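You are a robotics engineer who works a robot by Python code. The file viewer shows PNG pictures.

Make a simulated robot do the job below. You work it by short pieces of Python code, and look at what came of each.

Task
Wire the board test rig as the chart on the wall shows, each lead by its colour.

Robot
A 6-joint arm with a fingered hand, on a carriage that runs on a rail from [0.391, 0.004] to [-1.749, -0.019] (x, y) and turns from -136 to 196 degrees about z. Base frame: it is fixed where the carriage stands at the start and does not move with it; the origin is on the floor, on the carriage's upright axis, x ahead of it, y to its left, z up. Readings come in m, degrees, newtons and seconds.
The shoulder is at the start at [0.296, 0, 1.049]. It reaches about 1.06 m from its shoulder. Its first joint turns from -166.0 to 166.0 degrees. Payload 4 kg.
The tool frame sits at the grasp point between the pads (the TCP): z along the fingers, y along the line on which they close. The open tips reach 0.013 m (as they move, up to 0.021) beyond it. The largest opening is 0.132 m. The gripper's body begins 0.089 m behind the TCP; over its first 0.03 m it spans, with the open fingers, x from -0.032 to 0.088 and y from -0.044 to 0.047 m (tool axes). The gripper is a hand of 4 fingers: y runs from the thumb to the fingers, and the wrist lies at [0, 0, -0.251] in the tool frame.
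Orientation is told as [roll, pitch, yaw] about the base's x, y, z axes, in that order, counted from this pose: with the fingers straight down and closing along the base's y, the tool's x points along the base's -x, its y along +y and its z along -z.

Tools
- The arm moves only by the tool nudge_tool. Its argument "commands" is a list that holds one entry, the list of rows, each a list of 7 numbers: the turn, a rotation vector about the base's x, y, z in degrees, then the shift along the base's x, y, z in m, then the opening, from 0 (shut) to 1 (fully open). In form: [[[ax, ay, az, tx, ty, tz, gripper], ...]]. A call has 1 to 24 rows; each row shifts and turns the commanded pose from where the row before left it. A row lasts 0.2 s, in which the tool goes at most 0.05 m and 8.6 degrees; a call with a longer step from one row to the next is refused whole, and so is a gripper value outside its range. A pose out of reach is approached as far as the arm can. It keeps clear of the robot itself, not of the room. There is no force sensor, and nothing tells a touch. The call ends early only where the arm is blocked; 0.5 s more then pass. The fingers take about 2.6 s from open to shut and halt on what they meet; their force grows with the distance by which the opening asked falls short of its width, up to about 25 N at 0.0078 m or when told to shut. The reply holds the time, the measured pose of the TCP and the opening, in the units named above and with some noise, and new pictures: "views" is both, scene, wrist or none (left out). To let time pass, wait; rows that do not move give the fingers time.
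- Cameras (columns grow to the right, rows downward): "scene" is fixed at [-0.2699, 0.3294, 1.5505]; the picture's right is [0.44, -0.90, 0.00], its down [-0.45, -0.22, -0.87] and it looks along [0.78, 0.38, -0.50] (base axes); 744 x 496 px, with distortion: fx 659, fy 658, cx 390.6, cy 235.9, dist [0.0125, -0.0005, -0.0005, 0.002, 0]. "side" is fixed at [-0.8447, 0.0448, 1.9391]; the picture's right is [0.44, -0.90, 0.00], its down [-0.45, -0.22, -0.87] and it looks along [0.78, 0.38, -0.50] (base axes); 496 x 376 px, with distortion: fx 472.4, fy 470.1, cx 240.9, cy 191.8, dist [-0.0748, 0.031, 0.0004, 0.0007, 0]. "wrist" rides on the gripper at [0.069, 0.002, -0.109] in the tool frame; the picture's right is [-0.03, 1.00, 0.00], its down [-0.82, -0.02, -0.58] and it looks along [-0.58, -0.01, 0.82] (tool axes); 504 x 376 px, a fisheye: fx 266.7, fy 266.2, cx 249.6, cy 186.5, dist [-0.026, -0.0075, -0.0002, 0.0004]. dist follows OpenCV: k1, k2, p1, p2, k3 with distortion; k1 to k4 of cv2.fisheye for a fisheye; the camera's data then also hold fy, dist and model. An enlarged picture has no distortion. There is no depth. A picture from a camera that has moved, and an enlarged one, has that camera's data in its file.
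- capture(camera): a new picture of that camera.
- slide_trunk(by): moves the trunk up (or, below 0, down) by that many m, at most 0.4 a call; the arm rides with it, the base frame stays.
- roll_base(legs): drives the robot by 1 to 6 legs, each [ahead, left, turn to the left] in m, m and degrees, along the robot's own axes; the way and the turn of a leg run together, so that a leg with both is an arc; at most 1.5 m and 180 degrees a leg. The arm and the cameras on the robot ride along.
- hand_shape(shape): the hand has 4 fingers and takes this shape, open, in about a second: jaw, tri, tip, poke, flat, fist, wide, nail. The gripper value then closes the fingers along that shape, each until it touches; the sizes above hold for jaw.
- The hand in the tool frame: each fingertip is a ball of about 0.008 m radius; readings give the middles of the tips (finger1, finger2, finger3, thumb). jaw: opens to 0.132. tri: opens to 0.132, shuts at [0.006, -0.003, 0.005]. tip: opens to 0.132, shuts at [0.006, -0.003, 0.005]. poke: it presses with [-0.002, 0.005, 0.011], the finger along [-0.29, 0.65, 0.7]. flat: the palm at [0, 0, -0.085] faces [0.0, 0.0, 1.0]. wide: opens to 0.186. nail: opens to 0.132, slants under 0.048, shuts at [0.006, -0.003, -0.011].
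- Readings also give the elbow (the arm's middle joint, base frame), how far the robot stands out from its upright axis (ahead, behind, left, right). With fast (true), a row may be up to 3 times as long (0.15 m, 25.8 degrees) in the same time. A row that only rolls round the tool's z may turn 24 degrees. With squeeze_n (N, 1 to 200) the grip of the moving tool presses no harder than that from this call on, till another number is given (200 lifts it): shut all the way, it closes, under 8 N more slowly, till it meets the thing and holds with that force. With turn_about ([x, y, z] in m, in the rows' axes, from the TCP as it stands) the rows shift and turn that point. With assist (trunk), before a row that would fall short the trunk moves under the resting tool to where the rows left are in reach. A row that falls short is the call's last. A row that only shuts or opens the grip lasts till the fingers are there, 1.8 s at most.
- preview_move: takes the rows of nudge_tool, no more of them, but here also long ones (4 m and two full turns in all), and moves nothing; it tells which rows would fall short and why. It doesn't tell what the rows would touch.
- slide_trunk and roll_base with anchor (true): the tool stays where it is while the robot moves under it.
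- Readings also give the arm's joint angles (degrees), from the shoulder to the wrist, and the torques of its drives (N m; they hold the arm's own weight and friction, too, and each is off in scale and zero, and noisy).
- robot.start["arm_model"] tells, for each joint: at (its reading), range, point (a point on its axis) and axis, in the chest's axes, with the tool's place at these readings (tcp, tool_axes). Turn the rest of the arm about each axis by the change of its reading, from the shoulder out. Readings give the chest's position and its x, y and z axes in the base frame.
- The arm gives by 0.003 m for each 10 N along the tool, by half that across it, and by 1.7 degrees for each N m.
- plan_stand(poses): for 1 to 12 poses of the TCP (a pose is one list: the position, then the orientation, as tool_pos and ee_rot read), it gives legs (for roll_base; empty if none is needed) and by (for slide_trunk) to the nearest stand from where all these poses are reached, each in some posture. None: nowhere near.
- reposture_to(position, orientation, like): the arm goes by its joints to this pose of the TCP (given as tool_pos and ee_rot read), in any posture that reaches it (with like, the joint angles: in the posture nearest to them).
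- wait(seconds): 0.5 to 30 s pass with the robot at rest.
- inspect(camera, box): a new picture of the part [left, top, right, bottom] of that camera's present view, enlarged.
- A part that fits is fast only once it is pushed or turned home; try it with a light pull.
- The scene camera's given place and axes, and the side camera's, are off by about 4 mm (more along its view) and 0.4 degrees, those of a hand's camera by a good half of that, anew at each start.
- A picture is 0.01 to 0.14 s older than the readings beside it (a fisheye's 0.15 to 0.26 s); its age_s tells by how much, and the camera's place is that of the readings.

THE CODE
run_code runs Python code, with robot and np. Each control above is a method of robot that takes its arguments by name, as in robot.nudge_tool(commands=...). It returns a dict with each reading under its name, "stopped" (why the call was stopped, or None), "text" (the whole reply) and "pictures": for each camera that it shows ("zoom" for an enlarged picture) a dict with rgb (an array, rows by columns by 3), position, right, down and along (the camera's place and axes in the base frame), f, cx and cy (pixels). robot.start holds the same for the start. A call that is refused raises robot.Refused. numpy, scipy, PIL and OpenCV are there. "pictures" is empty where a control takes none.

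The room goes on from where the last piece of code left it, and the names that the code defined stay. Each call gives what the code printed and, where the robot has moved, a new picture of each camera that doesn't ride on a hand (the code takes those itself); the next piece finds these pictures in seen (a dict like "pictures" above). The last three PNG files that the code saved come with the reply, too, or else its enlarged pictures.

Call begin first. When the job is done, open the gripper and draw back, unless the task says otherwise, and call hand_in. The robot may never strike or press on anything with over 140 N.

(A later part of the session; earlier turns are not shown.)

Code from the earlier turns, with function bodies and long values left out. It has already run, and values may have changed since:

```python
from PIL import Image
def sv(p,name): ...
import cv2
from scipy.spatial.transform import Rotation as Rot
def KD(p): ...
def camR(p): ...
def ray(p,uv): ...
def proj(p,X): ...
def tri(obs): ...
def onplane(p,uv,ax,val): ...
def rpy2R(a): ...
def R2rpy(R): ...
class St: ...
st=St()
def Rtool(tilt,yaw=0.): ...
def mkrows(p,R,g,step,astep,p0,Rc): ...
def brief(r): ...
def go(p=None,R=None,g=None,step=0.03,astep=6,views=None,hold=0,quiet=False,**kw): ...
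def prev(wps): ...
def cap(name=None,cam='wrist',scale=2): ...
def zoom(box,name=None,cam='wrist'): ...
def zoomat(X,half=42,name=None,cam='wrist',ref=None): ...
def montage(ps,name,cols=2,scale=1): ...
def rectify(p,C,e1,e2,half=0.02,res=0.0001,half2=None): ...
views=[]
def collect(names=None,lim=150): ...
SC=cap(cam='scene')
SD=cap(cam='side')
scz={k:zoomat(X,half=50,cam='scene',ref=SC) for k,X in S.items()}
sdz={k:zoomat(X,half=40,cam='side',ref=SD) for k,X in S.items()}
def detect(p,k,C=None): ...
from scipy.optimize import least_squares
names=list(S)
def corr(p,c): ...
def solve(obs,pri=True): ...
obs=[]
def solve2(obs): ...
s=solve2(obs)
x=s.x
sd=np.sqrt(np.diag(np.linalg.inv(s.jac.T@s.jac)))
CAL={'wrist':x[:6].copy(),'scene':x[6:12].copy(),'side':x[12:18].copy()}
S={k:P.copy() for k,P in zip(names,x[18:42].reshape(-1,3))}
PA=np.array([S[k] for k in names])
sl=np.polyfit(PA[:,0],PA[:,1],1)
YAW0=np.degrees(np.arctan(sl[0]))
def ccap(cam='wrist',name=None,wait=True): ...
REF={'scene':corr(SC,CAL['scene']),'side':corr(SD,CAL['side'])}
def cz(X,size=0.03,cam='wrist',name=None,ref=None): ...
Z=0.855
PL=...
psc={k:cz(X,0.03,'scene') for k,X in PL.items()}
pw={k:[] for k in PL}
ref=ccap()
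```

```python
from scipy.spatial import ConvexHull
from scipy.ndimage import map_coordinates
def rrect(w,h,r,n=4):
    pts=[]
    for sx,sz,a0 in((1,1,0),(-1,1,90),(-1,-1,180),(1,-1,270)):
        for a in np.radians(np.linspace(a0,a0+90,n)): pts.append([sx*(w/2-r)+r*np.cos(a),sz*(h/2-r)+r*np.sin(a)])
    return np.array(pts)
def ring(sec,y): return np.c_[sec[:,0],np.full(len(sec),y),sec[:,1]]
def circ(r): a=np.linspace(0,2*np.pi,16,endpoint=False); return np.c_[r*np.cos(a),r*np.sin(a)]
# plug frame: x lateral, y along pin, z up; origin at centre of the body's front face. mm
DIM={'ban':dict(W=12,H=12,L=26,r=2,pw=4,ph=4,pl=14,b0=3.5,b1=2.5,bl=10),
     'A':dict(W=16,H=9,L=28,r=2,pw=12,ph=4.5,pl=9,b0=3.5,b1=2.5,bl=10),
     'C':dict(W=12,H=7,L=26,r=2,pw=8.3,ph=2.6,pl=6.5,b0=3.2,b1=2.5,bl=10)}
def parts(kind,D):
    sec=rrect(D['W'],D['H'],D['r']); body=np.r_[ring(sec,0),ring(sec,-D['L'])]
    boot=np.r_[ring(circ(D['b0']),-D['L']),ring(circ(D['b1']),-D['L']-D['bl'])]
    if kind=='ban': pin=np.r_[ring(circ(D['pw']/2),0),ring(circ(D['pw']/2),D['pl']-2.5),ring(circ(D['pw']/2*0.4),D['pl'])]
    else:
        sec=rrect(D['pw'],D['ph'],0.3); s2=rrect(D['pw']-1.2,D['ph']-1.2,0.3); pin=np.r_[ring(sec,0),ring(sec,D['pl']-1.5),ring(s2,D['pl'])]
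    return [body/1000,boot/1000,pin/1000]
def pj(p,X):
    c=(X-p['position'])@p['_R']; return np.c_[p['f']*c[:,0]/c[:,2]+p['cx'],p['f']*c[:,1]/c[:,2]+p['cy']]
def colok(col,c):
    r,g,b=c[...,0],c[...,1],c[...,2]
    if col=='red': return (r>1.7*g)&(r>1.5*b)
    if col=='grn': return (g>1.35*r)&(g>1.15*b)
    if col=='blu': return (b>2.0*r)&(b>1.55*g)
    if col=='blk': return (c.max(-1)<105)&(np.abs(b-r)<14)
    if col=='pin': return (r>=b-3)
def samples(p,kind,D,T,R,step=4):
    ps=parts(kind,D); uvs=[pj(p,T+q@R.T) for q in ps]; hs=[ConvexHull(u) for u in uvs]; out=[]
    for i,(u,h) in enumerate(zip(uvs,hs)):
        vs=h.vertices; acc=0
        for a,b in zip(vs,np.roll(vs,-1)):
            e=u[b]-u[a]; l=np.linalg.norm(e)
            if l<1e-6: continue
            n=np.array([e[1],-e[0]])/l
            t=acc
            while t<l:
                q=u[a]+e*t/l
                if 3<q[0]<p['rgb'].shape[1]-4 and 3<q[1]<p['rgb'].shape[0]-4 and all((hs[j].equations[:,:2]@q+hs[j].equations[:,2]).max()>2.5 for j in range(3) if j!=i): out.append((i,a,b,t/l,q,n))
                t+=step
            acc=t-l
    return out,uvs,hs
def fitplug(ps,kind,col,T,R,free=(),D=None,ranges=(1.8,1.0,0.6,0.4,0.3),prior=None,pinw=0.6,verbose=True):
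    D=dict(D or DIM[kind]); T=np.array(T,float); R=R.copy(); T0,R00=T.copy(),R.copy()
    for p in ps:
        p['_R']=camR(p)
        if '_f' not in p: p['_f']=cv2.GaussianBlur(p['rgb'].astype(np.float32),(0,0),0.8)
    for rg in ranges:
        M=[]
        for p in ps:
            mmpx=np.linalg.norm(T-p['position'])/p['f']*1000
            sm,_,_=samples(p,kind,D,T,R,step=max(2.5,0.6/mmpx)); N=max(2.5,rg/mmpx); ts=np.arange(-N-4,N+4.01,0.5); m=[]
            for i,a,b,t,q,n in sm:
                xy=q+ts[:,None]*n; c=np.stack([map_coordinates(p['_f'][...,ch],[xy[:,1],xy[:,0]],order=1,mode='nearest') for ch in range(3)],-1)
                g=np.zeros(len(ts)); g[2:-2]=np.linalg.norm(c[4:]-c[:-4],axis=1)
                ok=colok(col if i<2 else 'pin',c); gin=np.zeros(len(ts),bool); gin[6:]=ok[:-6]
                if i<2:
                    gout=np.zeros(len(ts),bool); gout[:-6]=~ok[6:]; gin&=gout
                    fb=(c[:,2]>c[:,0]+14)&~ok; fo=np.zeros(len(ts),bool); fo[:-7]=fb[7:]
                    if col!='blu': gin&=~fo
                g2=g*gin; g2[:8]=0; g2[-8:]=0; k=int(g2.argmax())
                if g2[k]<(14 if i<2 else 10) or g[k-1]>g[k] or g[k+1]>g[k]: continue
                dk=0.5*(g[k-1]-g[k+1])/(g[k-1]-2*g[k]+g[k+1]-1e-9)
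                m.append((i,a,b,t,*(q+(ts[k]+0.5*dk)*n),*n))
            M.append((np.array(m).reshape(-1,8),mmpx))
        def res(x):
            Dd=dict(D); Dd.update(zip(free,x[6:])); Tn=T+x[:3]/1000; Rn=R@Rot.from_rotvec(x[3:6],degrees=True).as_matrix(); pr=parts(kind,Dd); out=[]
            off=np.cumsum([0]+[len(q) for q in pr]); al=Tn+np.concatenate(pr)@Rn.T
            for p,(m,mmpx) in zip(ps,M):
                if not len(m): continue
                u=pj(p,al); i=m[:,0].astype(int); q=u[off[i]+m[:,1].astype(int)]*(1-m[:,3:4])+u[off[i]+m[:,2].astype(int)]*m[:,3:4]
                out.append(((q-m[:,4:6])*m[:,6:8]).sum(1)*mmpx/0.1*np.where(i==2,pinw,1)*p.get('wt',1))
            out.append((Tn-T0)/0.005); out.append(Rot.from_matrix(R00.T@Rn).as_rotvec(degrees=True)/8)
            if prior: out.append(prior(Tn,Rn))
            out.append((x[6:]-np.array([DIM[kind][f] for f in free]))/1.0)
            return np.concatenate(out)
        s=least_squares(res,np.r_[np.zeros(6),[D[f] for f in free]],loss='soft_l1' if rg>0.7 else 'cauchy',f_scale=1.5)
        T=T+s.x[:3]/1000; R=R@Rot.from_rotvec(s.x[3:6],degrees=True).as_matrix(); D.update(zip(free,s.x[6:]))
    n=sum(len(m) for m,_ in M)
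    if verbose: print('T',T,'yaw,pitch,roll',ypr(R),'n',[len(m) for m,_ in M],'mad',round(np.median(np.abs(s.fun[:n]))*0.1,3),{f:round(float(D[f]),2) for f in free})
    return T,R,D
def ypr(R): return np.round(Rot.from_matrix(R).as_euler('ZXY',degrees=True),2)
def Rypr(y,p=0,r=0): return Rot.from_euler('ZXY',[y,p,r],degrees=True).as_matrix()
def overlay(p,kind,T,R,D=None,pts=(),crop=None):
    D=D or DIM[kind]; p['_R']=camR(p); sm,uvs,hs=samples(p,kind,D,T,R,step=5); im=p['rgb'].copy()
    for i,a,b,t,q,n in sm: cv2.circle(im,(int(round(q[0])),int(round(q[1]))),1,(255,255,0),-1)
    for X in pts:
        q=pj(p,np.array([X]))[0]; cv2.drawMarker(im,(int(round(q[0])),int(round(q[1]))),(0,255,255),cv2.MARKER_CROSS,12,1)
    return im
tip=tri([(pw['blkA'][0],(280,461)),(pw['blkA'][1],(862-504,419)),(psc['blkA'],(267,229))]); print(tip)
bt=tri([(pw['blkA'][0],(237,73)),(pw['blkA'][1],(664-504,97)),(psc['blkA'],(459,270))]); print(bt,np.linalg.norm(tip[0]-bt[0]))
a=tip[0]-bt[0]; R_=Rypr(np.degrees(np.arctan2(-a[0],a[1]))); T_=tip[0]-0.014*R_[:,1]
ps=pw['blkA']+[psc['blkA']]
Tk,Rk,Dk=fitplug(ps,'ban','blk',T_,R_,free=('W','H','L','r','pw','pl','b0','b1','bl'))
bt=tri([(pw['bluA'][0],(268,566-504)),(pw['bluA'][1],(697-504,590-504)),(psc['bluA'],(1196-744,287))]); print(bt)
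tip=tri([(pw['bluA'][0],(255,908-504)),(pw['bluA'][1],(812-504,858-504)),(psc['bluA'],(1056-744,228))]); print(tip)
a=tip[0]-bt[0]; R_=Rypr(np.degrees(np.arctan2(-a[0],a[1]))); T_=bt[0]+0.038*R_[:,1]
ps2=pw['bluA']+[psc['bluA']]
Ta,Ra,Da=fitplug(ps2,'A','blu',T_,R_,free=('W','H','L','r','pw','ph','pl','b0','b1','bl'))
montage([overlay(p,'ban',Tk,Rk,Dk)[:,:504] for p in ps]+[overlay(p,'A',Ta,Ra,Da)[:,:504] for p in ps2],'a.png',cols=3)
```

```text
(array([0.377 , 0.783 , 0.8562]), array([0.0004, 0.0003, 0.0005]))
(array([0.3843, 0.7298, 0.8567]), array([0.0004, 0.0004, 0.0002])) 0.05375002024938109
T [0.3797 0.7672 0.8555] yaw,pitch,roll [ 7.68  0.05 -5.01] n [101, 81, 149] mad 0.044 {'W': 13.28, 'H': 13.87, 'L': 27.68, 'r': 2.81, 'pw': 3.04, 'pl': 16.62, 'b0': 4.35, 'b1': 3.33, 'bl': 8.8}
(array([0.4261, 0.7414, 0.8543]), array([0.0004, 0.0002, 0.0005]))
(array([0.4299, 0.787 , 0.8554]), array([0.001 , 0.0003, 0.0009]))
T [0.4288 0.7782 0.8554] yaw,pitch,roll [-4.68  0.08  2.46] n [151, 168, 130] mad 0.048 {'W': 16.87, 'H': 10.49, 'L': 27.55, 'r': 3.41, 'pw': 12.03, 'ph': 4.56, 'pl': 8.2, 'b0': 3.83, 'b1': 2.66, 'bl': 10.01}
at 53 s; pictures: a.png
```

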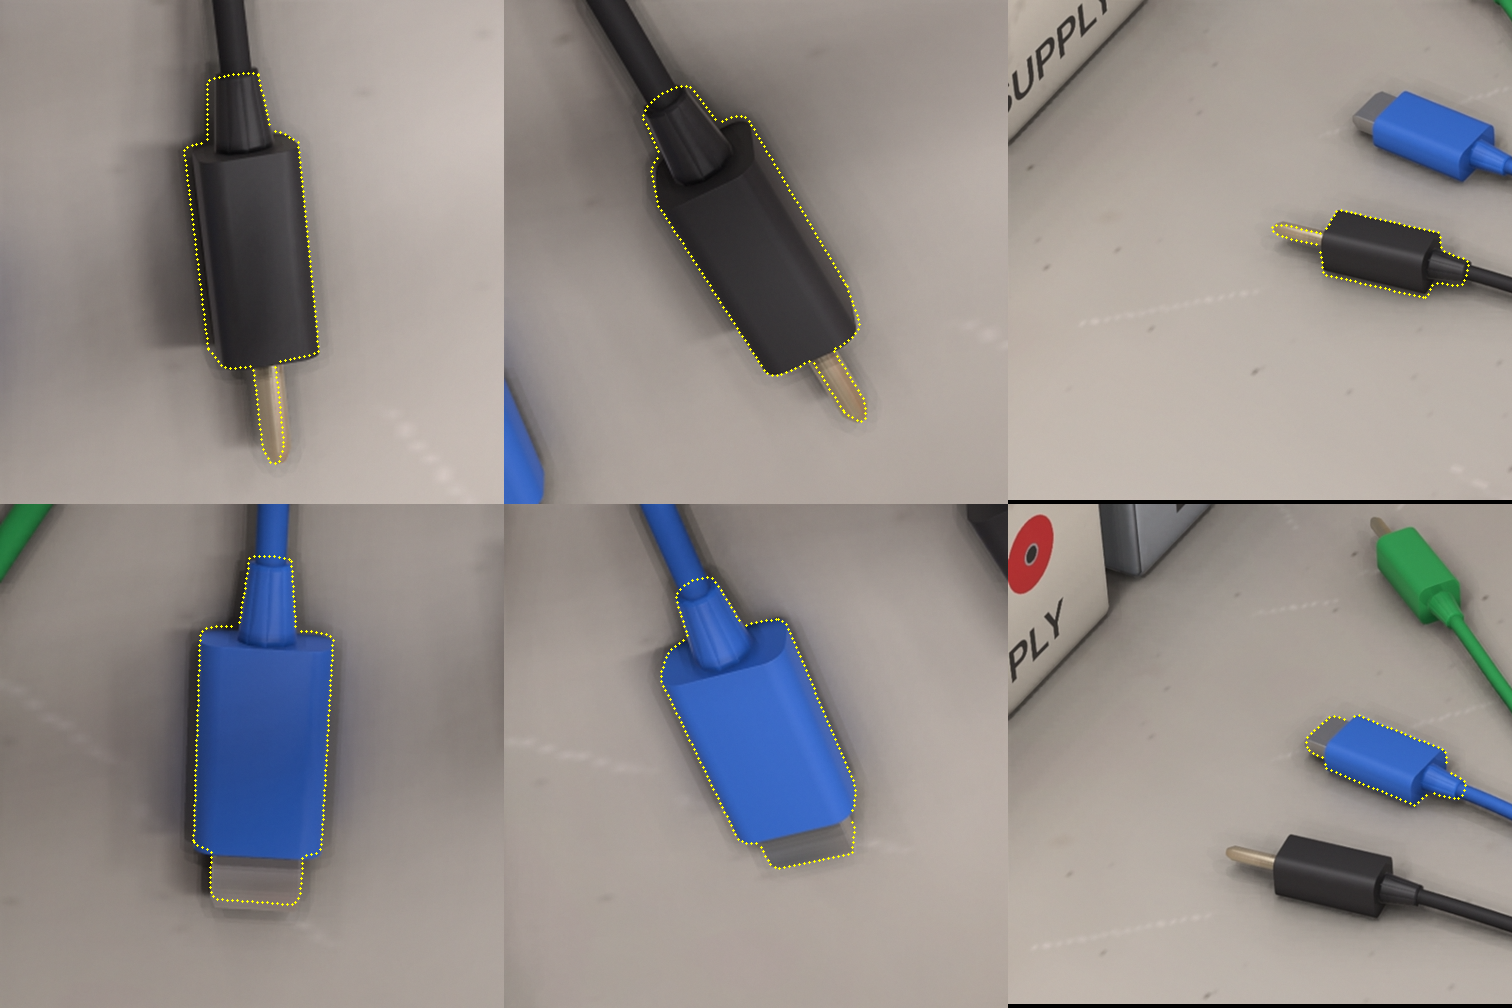

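```python
flat=lambda T,R: ypr(R)[1:]/0.1 if False else Rot.from_matrix(R).as_euler('ZXY',degrees=True)[1:]/0.05
DIM['ban'].update(W=12.5,H=12.5,L=28,pl=16.3,r=2.8,b0=3.8,b1=2.7)
DIM['A'].update(W=16.5,H=10,L=28,r=3,pl=8.5,b0=3.8,b1=2.7)
def initplug(p,uv_tip,uv_boot,kind,z=0.856):
    a=onplane(p,uv_tip,2,z); b=onplane(p,uv_boot,2,z); d=a-b
    R=Rypr(np.degrees(np.arctan2(-d[0],d[1]))); return b+R[:,1]*(DIM[kind]['L']+DIM[kind]['bl'])/1000,R
T_,R_=initplug(psc['bluA'],(1111-744,15),(1191-744,116),'ban'); print(T_,ypr(R_))
ps=pw['grnA']+[psc['grnA']]
Tg,Rg,Dg=fitplug(ps,'ban','grn',T_,R_,free=('W','H','L','r','pl','b0','b1','bl'),prior=flat)
Ta,Ra,Da=fitplug(ps2,'A','blu',Ta,Ra,free=('W','H','L','r','pl','b0','b1','bl'),prior=flat)
ims=[overlay(p,'ban',Tg,Rg,Dg)[:,:504] for p in ps]
go([0.58,0.72,0.95],Rtool(-15)); ref=ccap()
for k in ('grnB','bluB'): pw[k].append(cz(PL[k],0.028,ref=ref))
go([0.62,0.69,0.93],Rtool(0,20)); ref=ccap()
for k in ('grnB','bluB'): pw[k].append(cz(PL[k],0.028,ref=ref))
DIM['C'].update(b0=3.5,b1=2.7,r=2.5,H=8)
T_,R_=initplug(psc['bluB'],(318,238),(447,275),'C',0.854); 
ps=pw['bluB']+[psc['bluB']]
Tc,Rc_,Dc=fitplug(ps,'C','blu',T_,R_,free=('W','H','L','r','pw','ph','pl','b0','b1','bl'),prior=flat)
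ims+=[overlay(p,'C',Tc,Rc_,Dc)[:,:504] for p in ps]
T_,R_=initplug(psc['bluB'],(220,300),(307,397),'ban')
ps=pw['grnB']+[psc['grnB']]
Tg2,Rg2,Dg2=fitplug(ps,'ban','grn',T_,R_,free=('W','H','L','r','pl','b0','b1','bl'),prior=flat)
ims+=[overlay(p,'ban',Tg2,Rg2,Dg2)[:,:504] for p in ps]
montage(ims,'a.png',cols=3)
```

```text
[0.509  0.8071 0.856 ] [-35.23   0.     0.  ]
T [0.5066 0.8059 0.8573] yaw,pitch,roll [-34.68  -0.02   0.02] n [156, 151, 122] mad 0.05 {'W': 12.82, 'H': 13.32, 'L': 27.65, 'r': 3.19, 'pl': 16.24, 'b0': 3.76, 'b1': 2.52, 'bl': 10.75}
T [0.4288 0.7782 0.8554] yaw,pitch,roll [-4.7   0.01  0.04] n [148, 168, 136] mad 0.055 {'W': 16.96, 'H': 9.97, 'L': 27.64, 'r': 3.27, 'pl': 8.26, 'b0': 3.81, 'b1': 2.65, 'bl': 9.94}
t 54.7 pos [0.5797, 0.7228, 0.9491] err [-0.3  2.8 -0.9] rot [0.4, 14.8, 90.0] w 0.1311 tq [0.93, -25.88, -0.67, -8.82, -0.13, 0.2, -0.09] 
t 56.6 pos [0.6198, 0.6915, 0.9316] err [-0.2  1.5  1.6] rot [-0.3, -0.1, 109.8] w 0.1311 tq [0.48, -22.57, -0.76, -9.03, -0.07, 0.0, -0.1] 
T [0.6206 0.7634 0.8539] yaw,pitch,roll [-2.75  0.04 -0.07] n [161, 98, 88] mad 0.057 {'W': 14.79, 'H': 11.87, 'L': 28.01, 'r': 6.92, 'pw': 8.58, 'ph': 7.42, 'pl': 2.42, 'b0': 3.94, 'b1': 2.62, 'bl': 9.99}
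T [0.5664 0.7672 0.8552] yaw,pitch,roll [-34.63  -0.11  -2.4 ] n [197, 205, 119] mad 0.074 {'W': 12.81, 'H': 13.22, 'L': 28.0, 'r': 2.98, 'pl': 16.25, 'b0': 3.86, 'b1': 2.64, 'bl': 9.93}
at 57 s; pictures: scene, side, a.png
```

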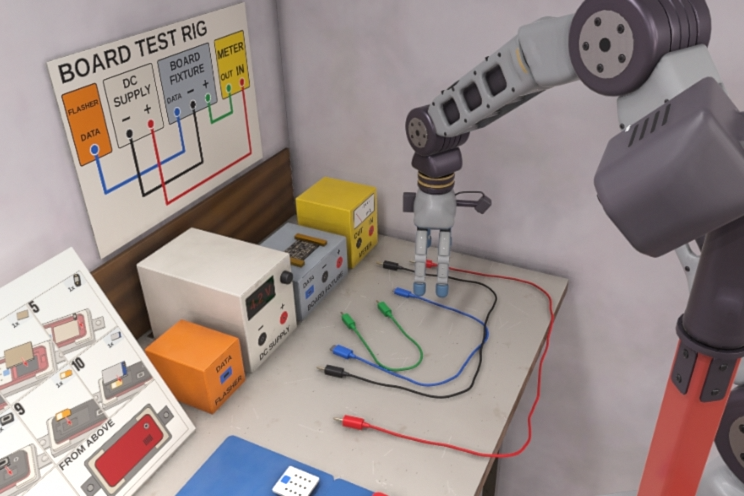

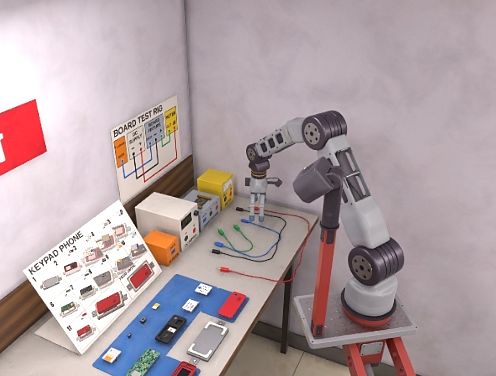

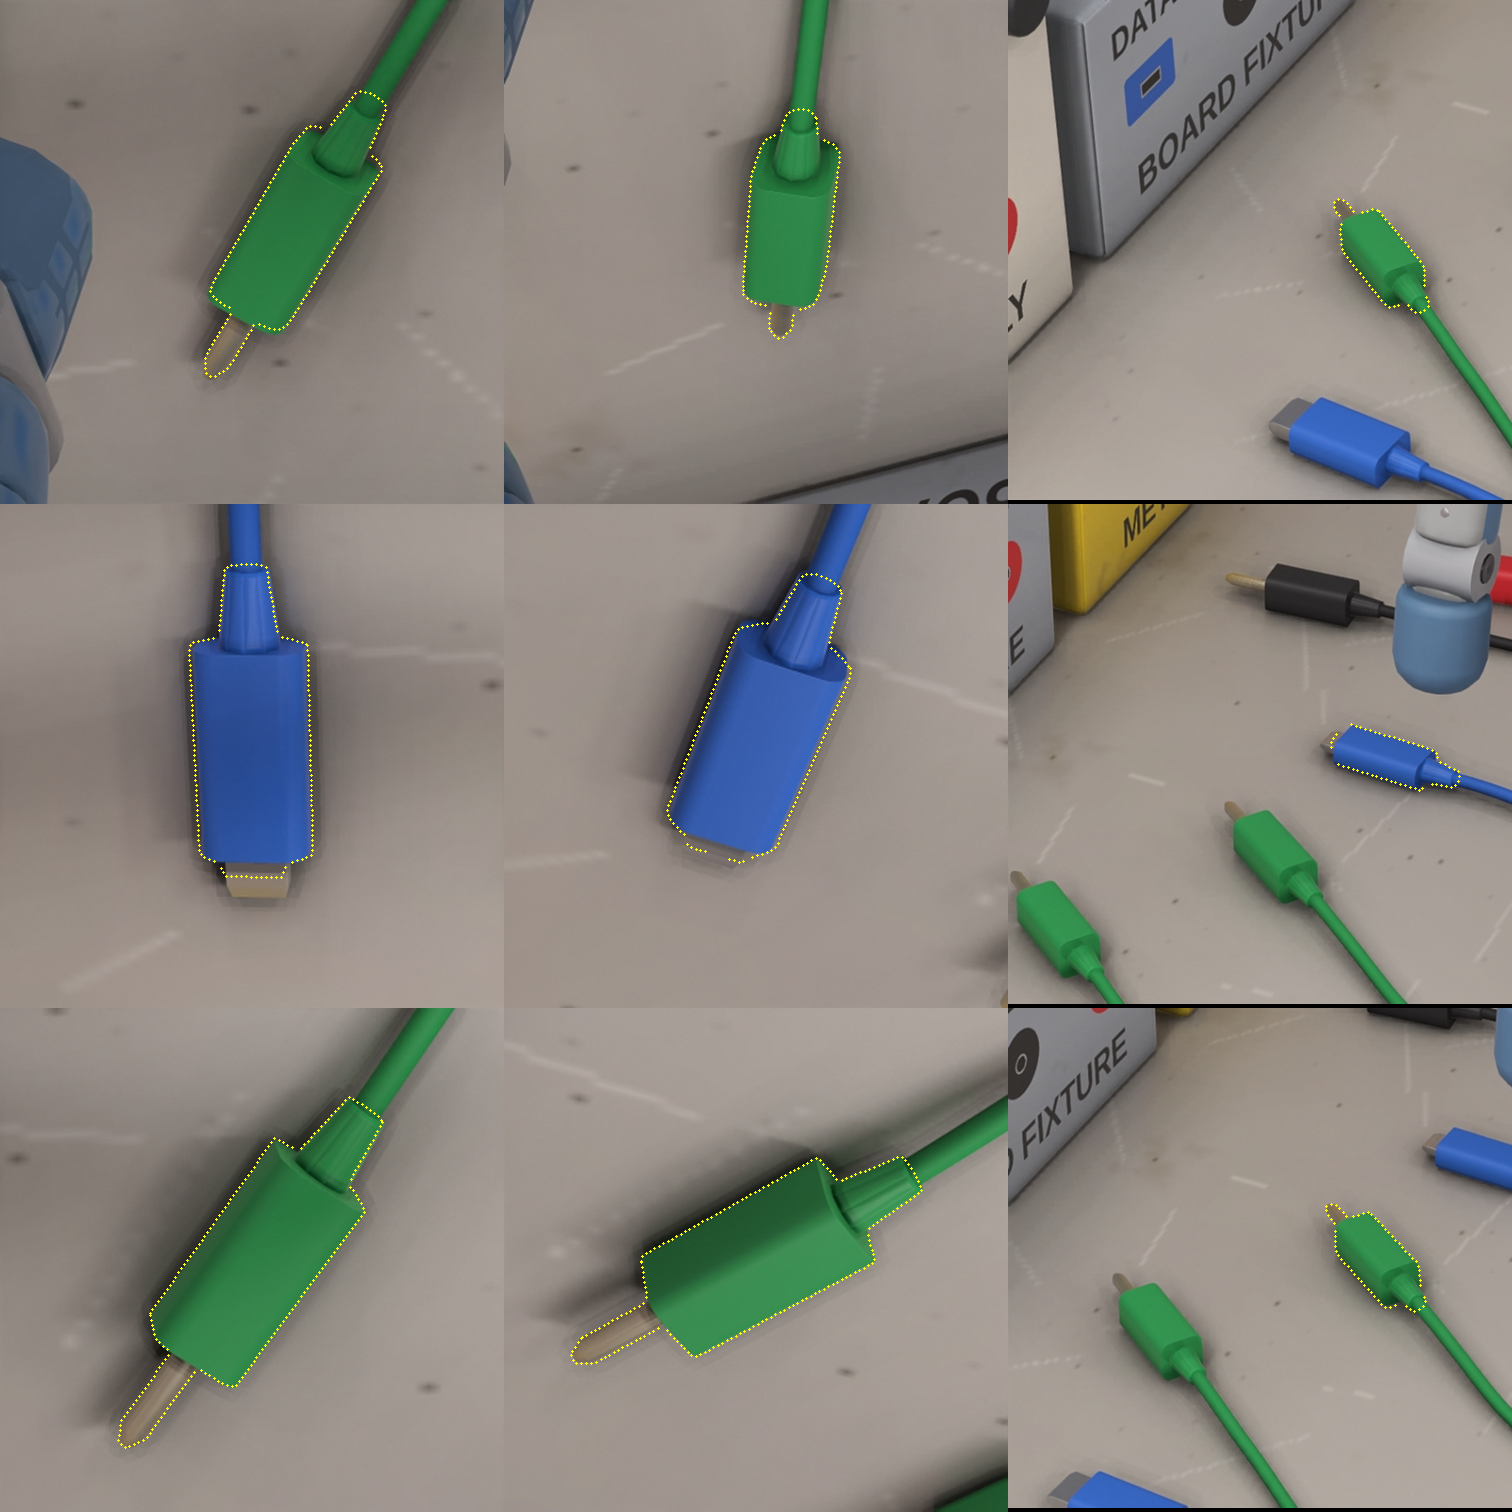

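```python
DIM['ban'].update(W=12.9,H=13.1,L=28,pl=16.2,r=3.0,b0=3.8,b1=2.6,bl=10)
DIM['A'].update(W=17,H=10,L=28,r=3,pl=8.3,b0=3.8,b1=2.6,bl=10)
DIM['C'].update(W=14,H=9,L=28,r=3,pl=6.5,pw=8.3,ph=2.6,b0=3.8,b1=2.6,bl=10)
ZT=0.8495
log=[]
def ccap(cam='wrist',name=None,wait=True):
    r=robot.wait(seconds=0.5) if wait else None
    p0=robot.capture(camera=cam)['pictures'][cam]
    if r is not None:
        st.last=r
        if cam=='wrist': log.append((np.array(r['tool_pos']),rpy2R(r['ee_rot']),np.array(p0['position']),camR(p0),st.p.copy(),st.R.copy()))
    p=corr(p0,CAL[cam]); p['raw']=(np.array(p0['position']),camR(p0))
    if name: Image.fromarray(p['rgb']).resize((p['rgb'].shape[1]*2,p['rgb'].shape[0]*2),Image.BICUBIC).save(name)
    return p
def graspPose(T,R,back=0.017,z=None):
    yaw=ypr(R)[0]; Rt=Rtool(0,yaw); a=Rypr(yaw)[:,1]
    p=T-a*(back+0.018); p[2]=ZT+0.0135 if z is None else z
    return p,Rt
pg,Rg_=graspPose(Tk,Rk)
go([0.5,0.70,0.95],Rtool(0,10)); ccap()
go(pg+[0,0,0.08],Rg_); ccap(); go(g=0.21,hold=2); ccap()
for dz in (0.06,0.04,0.025):
    go(pg+[0,0,dz]); ref=ccap()
mp=np.array([l[1].T@(l[2]-l[0]) for l in log]); print(mp.mean(0),mp.std(0))
MR=Rot.from_matrix([l[1].T@l[3] for l in log]).mean().as_matrix(); print(MR)
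z=cz(Tk-0.014*Rk[:,1],0.035,ref=ref); zs_=cz(Tk-0.014*Rk[:,1],0.035,'scene')
ontab=lambda kind:(lambda T,R: np.r_[Rot.from_matrix(R).as_euler('ZXY',degrees=True)[1:]/0.02,(T[2]-ZT-DIM[kind]['H']/2000)/0.00002])
T_,R_,_=fitplug([z],'ban','blk',Tk,Rk,prior=ontab('ban'))
T_,R_,_=fitplug([zs_],'ban','blk',Tk,Rk,prior=ontab('ban'))
montage([overlay(z,'ban',T_,R_),overlay(zs_,'ban',T_,R_),ref],'a.png')
print(st.last['fingertips'])
```

```text
t 58.4 pos [0.5019, 0.7025, 0.9516] err [1.9 2.5 1.6] rot [-0.3, 0.1, 100.1] w 0.1311 tq [0.13, -21.3, -0.85, -8.66, 0.07, 0.0, -0.16] 
t 60.3 pos [0.3842, 0.7377, 0.9463] err [-0.1  5.2  3.3] rot [-0.1, 0.1, 97.9] w 0.1311 tq [1.21, -21.07, -0.71, -8.82, 0.07, -0.1, -0.15] 
t 63.6 pos [0.3847, 0.7376, 0.9463] err [0.4 5.1 3.3] rot [0.0, 0.0, 97.9] w 0.0285 tq [0.81, -21.17, -0.71, -8.86, 0.03, -0.09, -0.12] 
t 64.7 pos [0.3843, 0.7353, 0.9257] err [-0.   2.8  2.7] rot [0.0, 0.1, 97.8] w 0.0284 tq [1.05, -21.81, -0.7, -8.4, 0.04, -0.15, -0.17] 
t 65.9 pos [0.3829, 0.736, 0.9042] err [-1.4  3.5  1.2] rot [-0.1, 0.0, 97.8] w 0.0284 tq [1.01, -22.2, -0.81, -8.36, 0.0, -0.08, -0.15] 
t 66.9 pos [0.3822, 0.735, 0.8899] err [-2.1  2.5  1.9] rot [0.0, 0.1, 97.8] w 0.0284 tq [0.68, -22.5, -0.76, -8.0, 0.02, -0.14, -0.13] 
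[ 0.0696  0.0012 -0.109 ] [0.0011 0.0007 0.0008]
[[-0.0262 -0.8159 -0.5776]
 [ 0.9997 -0.0225 -0.0135]
 [-0.002  -0.5778  0.8162]]
T [0.3806 0.766  0.856 ] yaw,pitch,roll [ 7.81 -0.    0.  ] n [74] mad 0.041 {}
T [0.3786 0.766  0.8561] yaw,pitch,roll [12.09 -0.    0.  ] n [43] mad 0.104 {}
[[0.0182, 0.0207, 0.0051], [-0.0175, 0.0211, 0.0054], [-0.0179, -0.0211, 0.005], [0.0179, -0.0219, 0.0047]]
at 67 s; pictures: scene, side, a.png
```

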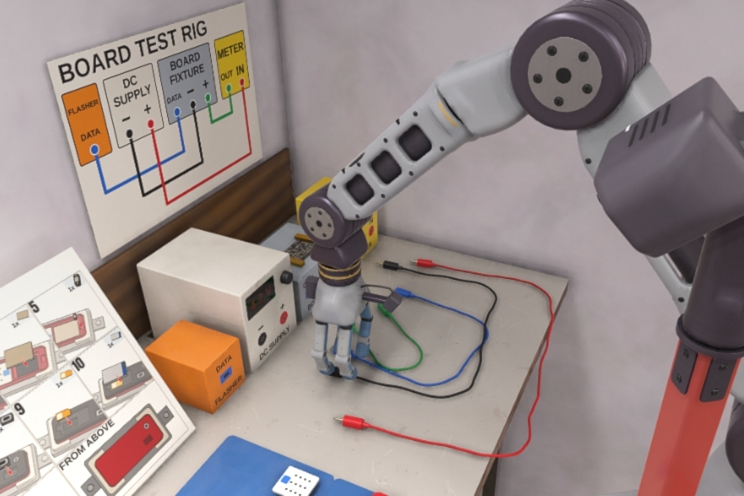

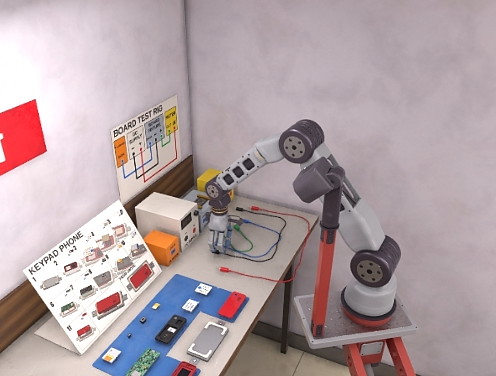

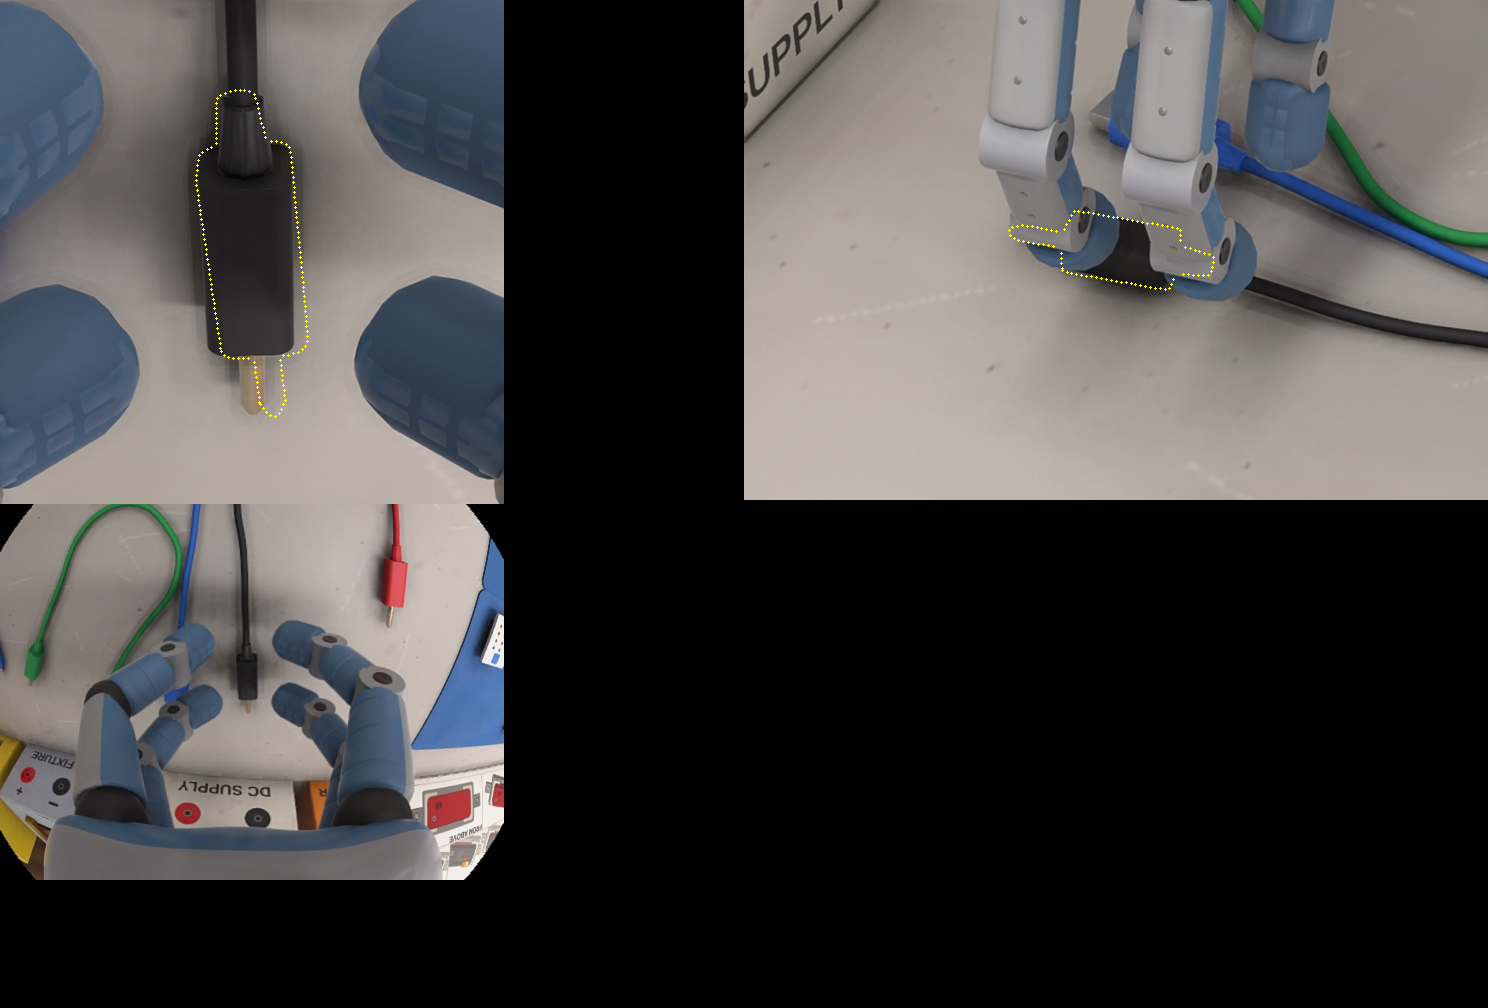

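```python
MP=np.array([0.0693,0.0015,-0.109])
def tcp(ref):
    c,Rc=ref['raw']; R=Rc@MR.T; return c-R@MP,R
def servo(p,R=None,n=2,tol=0.0006,step=0.02,rot=True):
    p=np.array(p,float); R=st.R if R is None else R
    ref=ccap()
    for i in range(n):
        q,Rq=tcp(ref); e=p-q; dR=R@Rq.T; ang=np.degrees(Rot.from_matrix(dR).magnitude())
        if np.linalg.norm(e)<tol and (ang<0.4 or not rot): break
        go(st.p+e,dR@st.R if (rot and ang>0.4) else st.R,step=step,quiet=True); ref=ccap()
    q,Rq=tcp(ref); print('tcp',q,'err mm',np.round((q-p)*1000,1),'rpy',R2rpy(Rq).round(2),'tq',st.last['joint torques'])
    return ref
def tips(): return (np.array(st.last['fingertips'])*1000).round(1).tolist()
pg,Rg_=graspPose(np.array([0.3799,0.7665,0.856]),Rypr(8.0))
servo(pg+[0,0,0.012],Rg_); ref=servo(pg+[0,0,0.004],Rg_);print(tips())
ref=servo(pg+[0,0,0.001],Rg_,n=1);print(tips())
z=cz(Tk-0.02*Rk[:,1],0.045,ref=ref); zs_=cz(Tk-0.014*Rk[:,1],0.035,'scene'); montage([z,zs_],'a.png')
```

```text
tcp [0.3834 0.7324 0.8755] err mm [-1.3  0.6  0.5] rpy [-0.18  0.05 97.79] tq [0.79, -22.37, -0.71, -7.92, 0.03, -0.06, -0.14]
tcp [0.3849 0.7314 0.8666] err mm [ 0.2 -0.5 -0.4] rpy [ 0.02 -0.01 97.82] tq [0.68, -22.36, -0.68, -7.93, 0.02, -0.1, -0.13]
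[[18.2, 20.7, 5.1], [-17.5, 21.1, 5.4], [-17.9, -21.1, 5.0], [17.9, -21.9, 4.7]]
tcp [0.3853 0.7328 0.8659] err mm [0.6 1.  1.9] rpy [-0.07 -0.09 97.93] tq [0.75, -21.92, -0.79, -7.53, 0.02, -0.04, -0.1]
[[18.2, 20.7, 5.1], [-17.5, 21.1, 5.4], [-17.9, -21.1, 5.0], [17.9, -21.9, 4.7]]
at 74 s; pictures: scene, side, a.png
```

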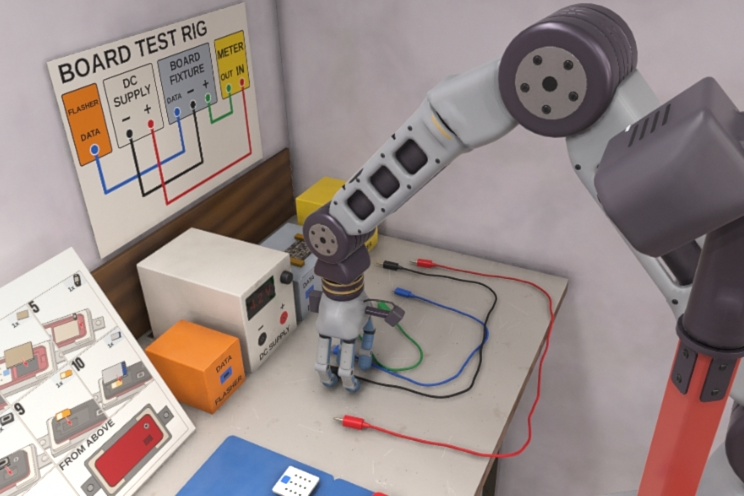

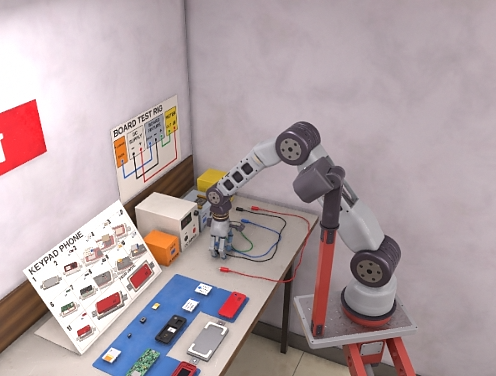

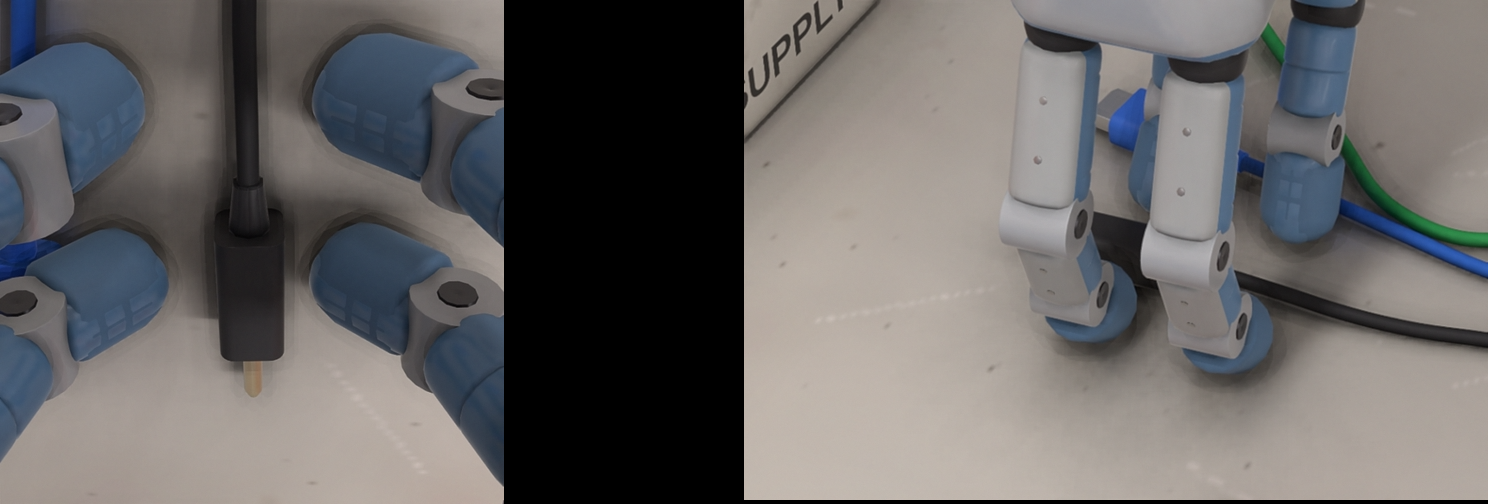

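```python
go(st.p+[-0.002,0,0.002],quiet=True)
for i in range(5):
    ref=ccap(); print(st.p, tcp(ref)[0], st.last['tool_pos'], st.last['joint torques'], tips())
    if i<4: go(st.p+[0,0,-0.001],quiet=True)
z=cz(Tk-0.02*Rk[:,1],0.045,ref=ref); zs_=cz(Tk-0.014*Rk[:,1],0.035,'scene'); montage([z,zs_],'a.png')
```

```text
[0.3832 0.7307 0.8646] [0.3833 0.7317 0.8657] [0.3842, 0.7332, 0.866] [0.82, -22.31, -0.69, -8.05, 0.03, -0.07, -0.13] [[18.2, 20.7, 5.1], [-18.0, 22.3, 5.4], [-18.2, -22.0, 5.1], [17.9, -21.9, 4.7]]
[0.3832 0.7307 0.8636] [0.384  0.7319 0.8653] [0.3835, 0.7338, 0.8654] [0.8, -22.51, -0.68, -7.9, 0.02, -0.09, -0.13] [[18.2, 20.7, 5.1], [-18.5, 20.7, 5.3], [-18.1, -20.7, 4.9], [17.9, -21.9, 4.7]]
[0.3832 0.7307 0.8626] [0.3831 0.7315 0.8645] [0.3839, 0.7326, 0.864] [0.32, -20.7, -0.67, -6.45, 0.13, -0.03, -0.08] [[18.2, 20.7, 5.1], [-18.5, 20.7, 5.3], [-17.6, -22.0, 5.0], [17.9, -21.9, 4.7]]
[0.3832 0.7307 0.8616] [0.3829 0.7315 0.8643] [0.3838, 0.7326, 0.8639] [0.72, -19.82, -0.69, -6.86, 0.09, -0.05, -0.14] [[18.2, 20.7, 5.1], [-18.5, 20.7, 5.3], [-17.6, -22.0, 5.0], [17.9, -21.9, 4.7]]
[0.3832 0.7307 0.8606] [0.3846 0.7323 0.8645] [0.3845, 0.7327, 0.8638] [0.52, -19.76, -0.74, -6.47, 0.08, -0.23, -0.12] [[18.3, 21.9, 4.6], [-18.5, 20.7, 5.3], [-17.8, -21.3, 5.0], [17.9, -21.9, 4.7]]
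at 79 s; pictures: scene, side, a.png
```

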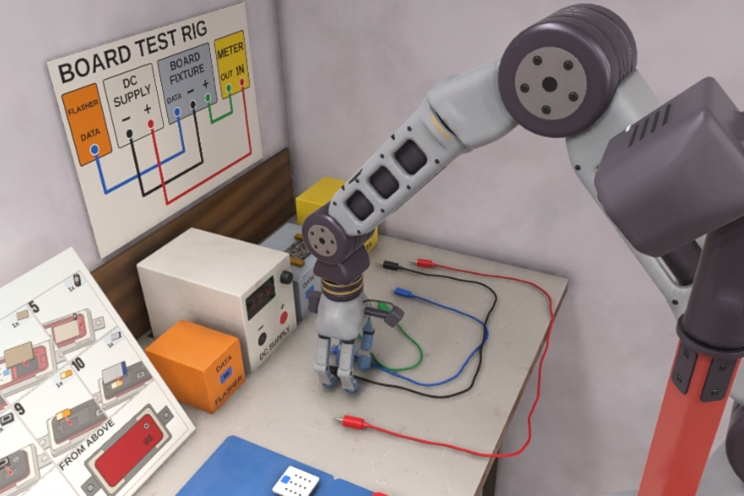

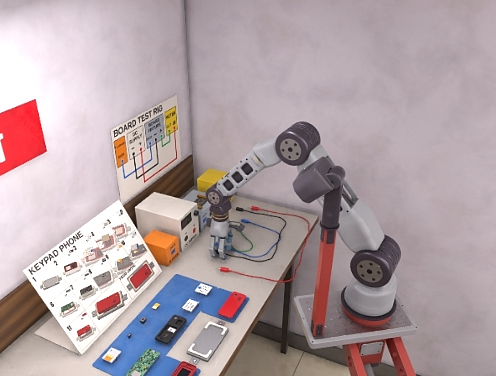

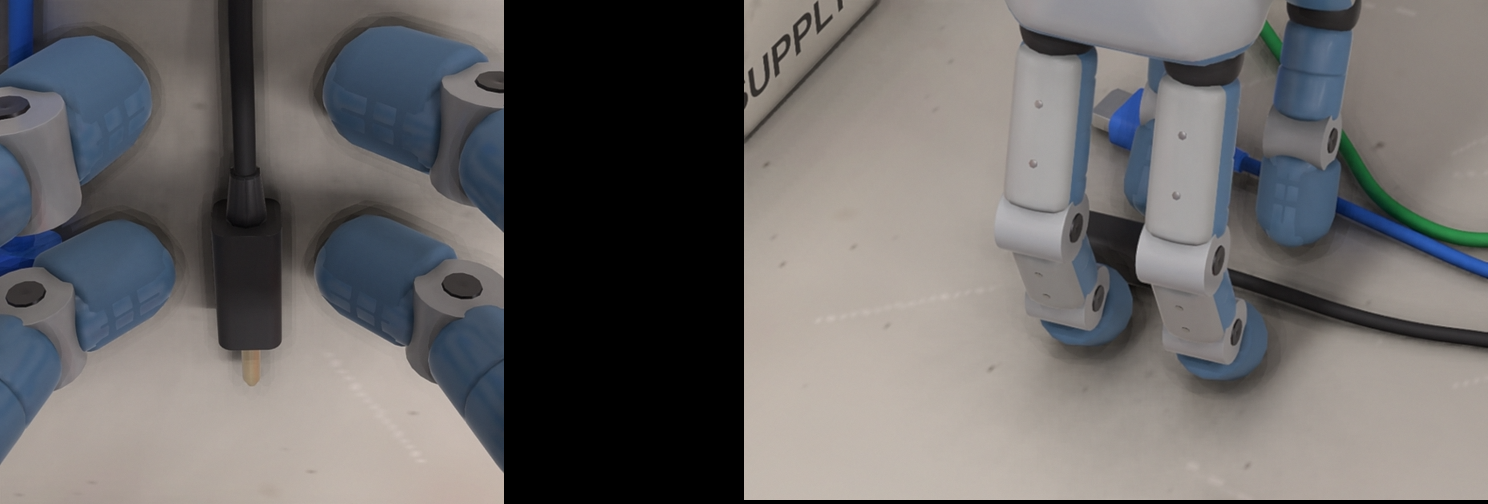

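```python
ZG=0.8653
go([0.3832,0.7307,0.8640],quiet=True)
go(g=0.0,hold=4,squeeze_n=25)
ref=ccap(); print(tcp(ref)[0],tips(),st.last['grip_width'],st.last['joint torques'])
z=cz(Tk-0.02*Rk[:,1],0.045,ref=ref)
go(st.p+[0,0,0.035],step=0.008)
ref=ccap(); print(tcp(ref)[0],tips(),st.last['grip_width'],st.last['joint torques'])
z2=cz(Tk-0.02*Rk[:,1]+[0,0,0.035],0.045,ref=ref); zs_=cz(Tk-0.014*Rk[:,1]+[0,0,0.035],0.035,'scene'); montage([z,z2,zs_],'a.png')
```

```text
t 82.1 pos [0.3832, 0.7324, 0.8661] err [0.  1.7 2.1] rot [0.1, 0.1, 97.7] w 0.0 tq [0.9, -22.47, -0.68, -7.44, -0.01, -0.18, -0.14] 
[0.3844 0.732  0.8663] [[18.1, 5.3, 6.8], [-18.3, 11.5, 3.3], [-17.8, -10.6, 4.0], [17.8, -3.4, 5.8]] 0.0 [0.86, -22.13, -0.6, -7.78, -0.03, -0.08, -0.12]
t 84.0 pos [0.3832, 0.7335, 0.9004] err [0.  2.8 1.4] rot [0.0, 0.1, 97.7] w 0.0 tq [0.66, -21.65, -0.71, -8.58, 0.01, 0.0, -0.12] 
[0.3842 0.7317 0.9006] [[18.1, 5.3, 6.8], [-18.3, 11.5, 3.3], [-17.8, -10.6, 4.0], [17.8, -3.4, 5.8]] 0.0 [0.79, -21.65, -0.72, -8.27, 0.03, -0.08, -0.13]
at 85 s; pictures: scene, side, a.png
```

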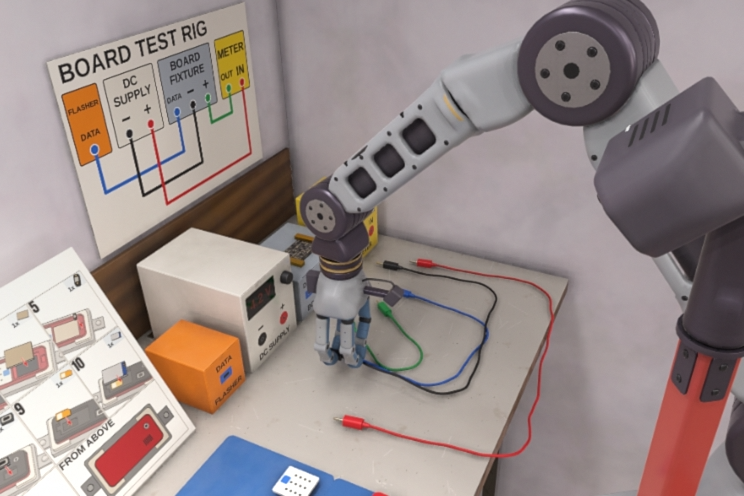

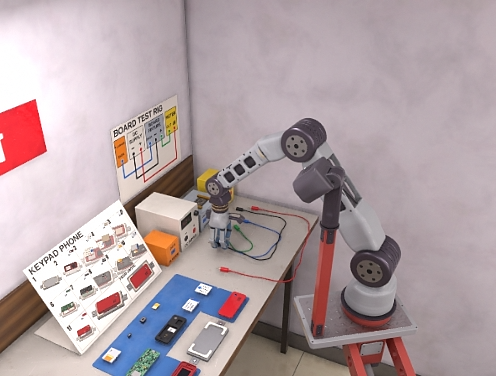

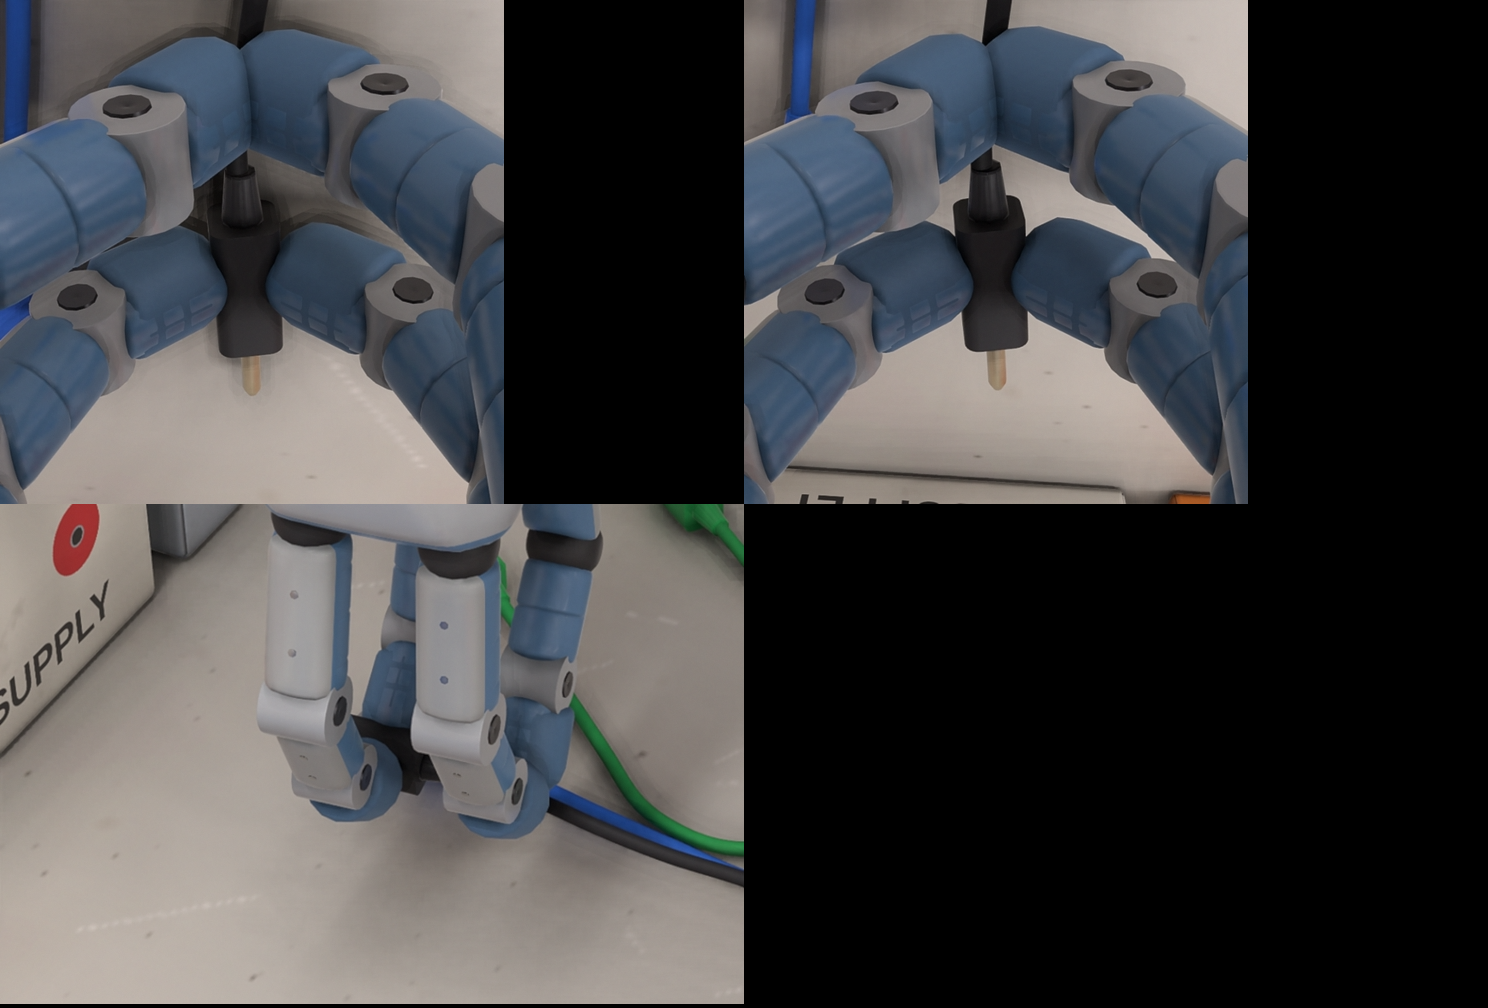

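```python
class H: pass
def set_inhand(ref,T,R):
    Rc=camR(ref); H.t=Rc.T@(T-ref['position']); H.R=Rc.T@R
def inhand(ref):
    Rc=camR(ref); return ref['position']+Rc@H.t, Rc@H.R
def in_tool(ref,T,R):
    q,Rq=tcp(ref); return np.round(Rq.T@(T-q)*1000,2), ypr(Rtool(0)@Rq.T@R)
def measure(kind,col,scene=True,name='a.png',rollsd=1.5,ref=None,free=(),update=True):
    ref=ref or ccap(); T,R=inhand(ref); C=T-0.012*R[:,1]
    ps=[cz(C,0.032,ref=ref)]
    if scene: ps.append(cz(C,0.03,'scene'))
    q,Rq=tcp(ref)
    pri=lambda T,R: np.array([Rot.from_matrix(Rtool(0)@Rq.T@R).as_euler('ZXY',degrees=True)[2]/rollsd])
    T,R,D=fitplug(ps,kind,col,T,R,prior=pri,free=free)
    if update: set_inhand(ref,T,R)
    print('in tool',*in_tool(ref,T,R),'tips',tips())
    ims=[overlay(p,kind,T,R,D) for p in ps]
    if name: montage(ims,name)
    H.ps=ps
    return T,R,ref,ims
q,Rq=tcp(ref)
set_inhand(ref,q+Rq@np.array([-0.0345,0,0.0085]),Rq@Rtool(0).T)
go([0.365,0.76,0.905],Rtool(0,35),step=0.015,astep=4)
T,R,ref,ims=measure('ban','blk')
```

```text
t 86.3 pos [0.3648, 0.7632, 0.9073] err [-0.2  3.2  2.3] rot [0.0, 0.0, 124.9] w 0.0 tq [0.73, -23.21, -0.71, -8.61, -0.07, -0.17, -0.13] 
T [0.3459 0.7905 0.898 ] yaw,pitch,roll [35.67  2.64 -5.91] n [75, 109] mad 0.047 {}
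in tool [-33.46  -0.96   8.92] [ 0.75  2.54 -5.87] tips [[18.1, 5.3, 6.8], [-18.3, 11.5, 3.3], [-17.8, -10.6, 4.0], [17.8, -3.4, 5.8]]
at 87 s; pictures: scene, side, a.png
```

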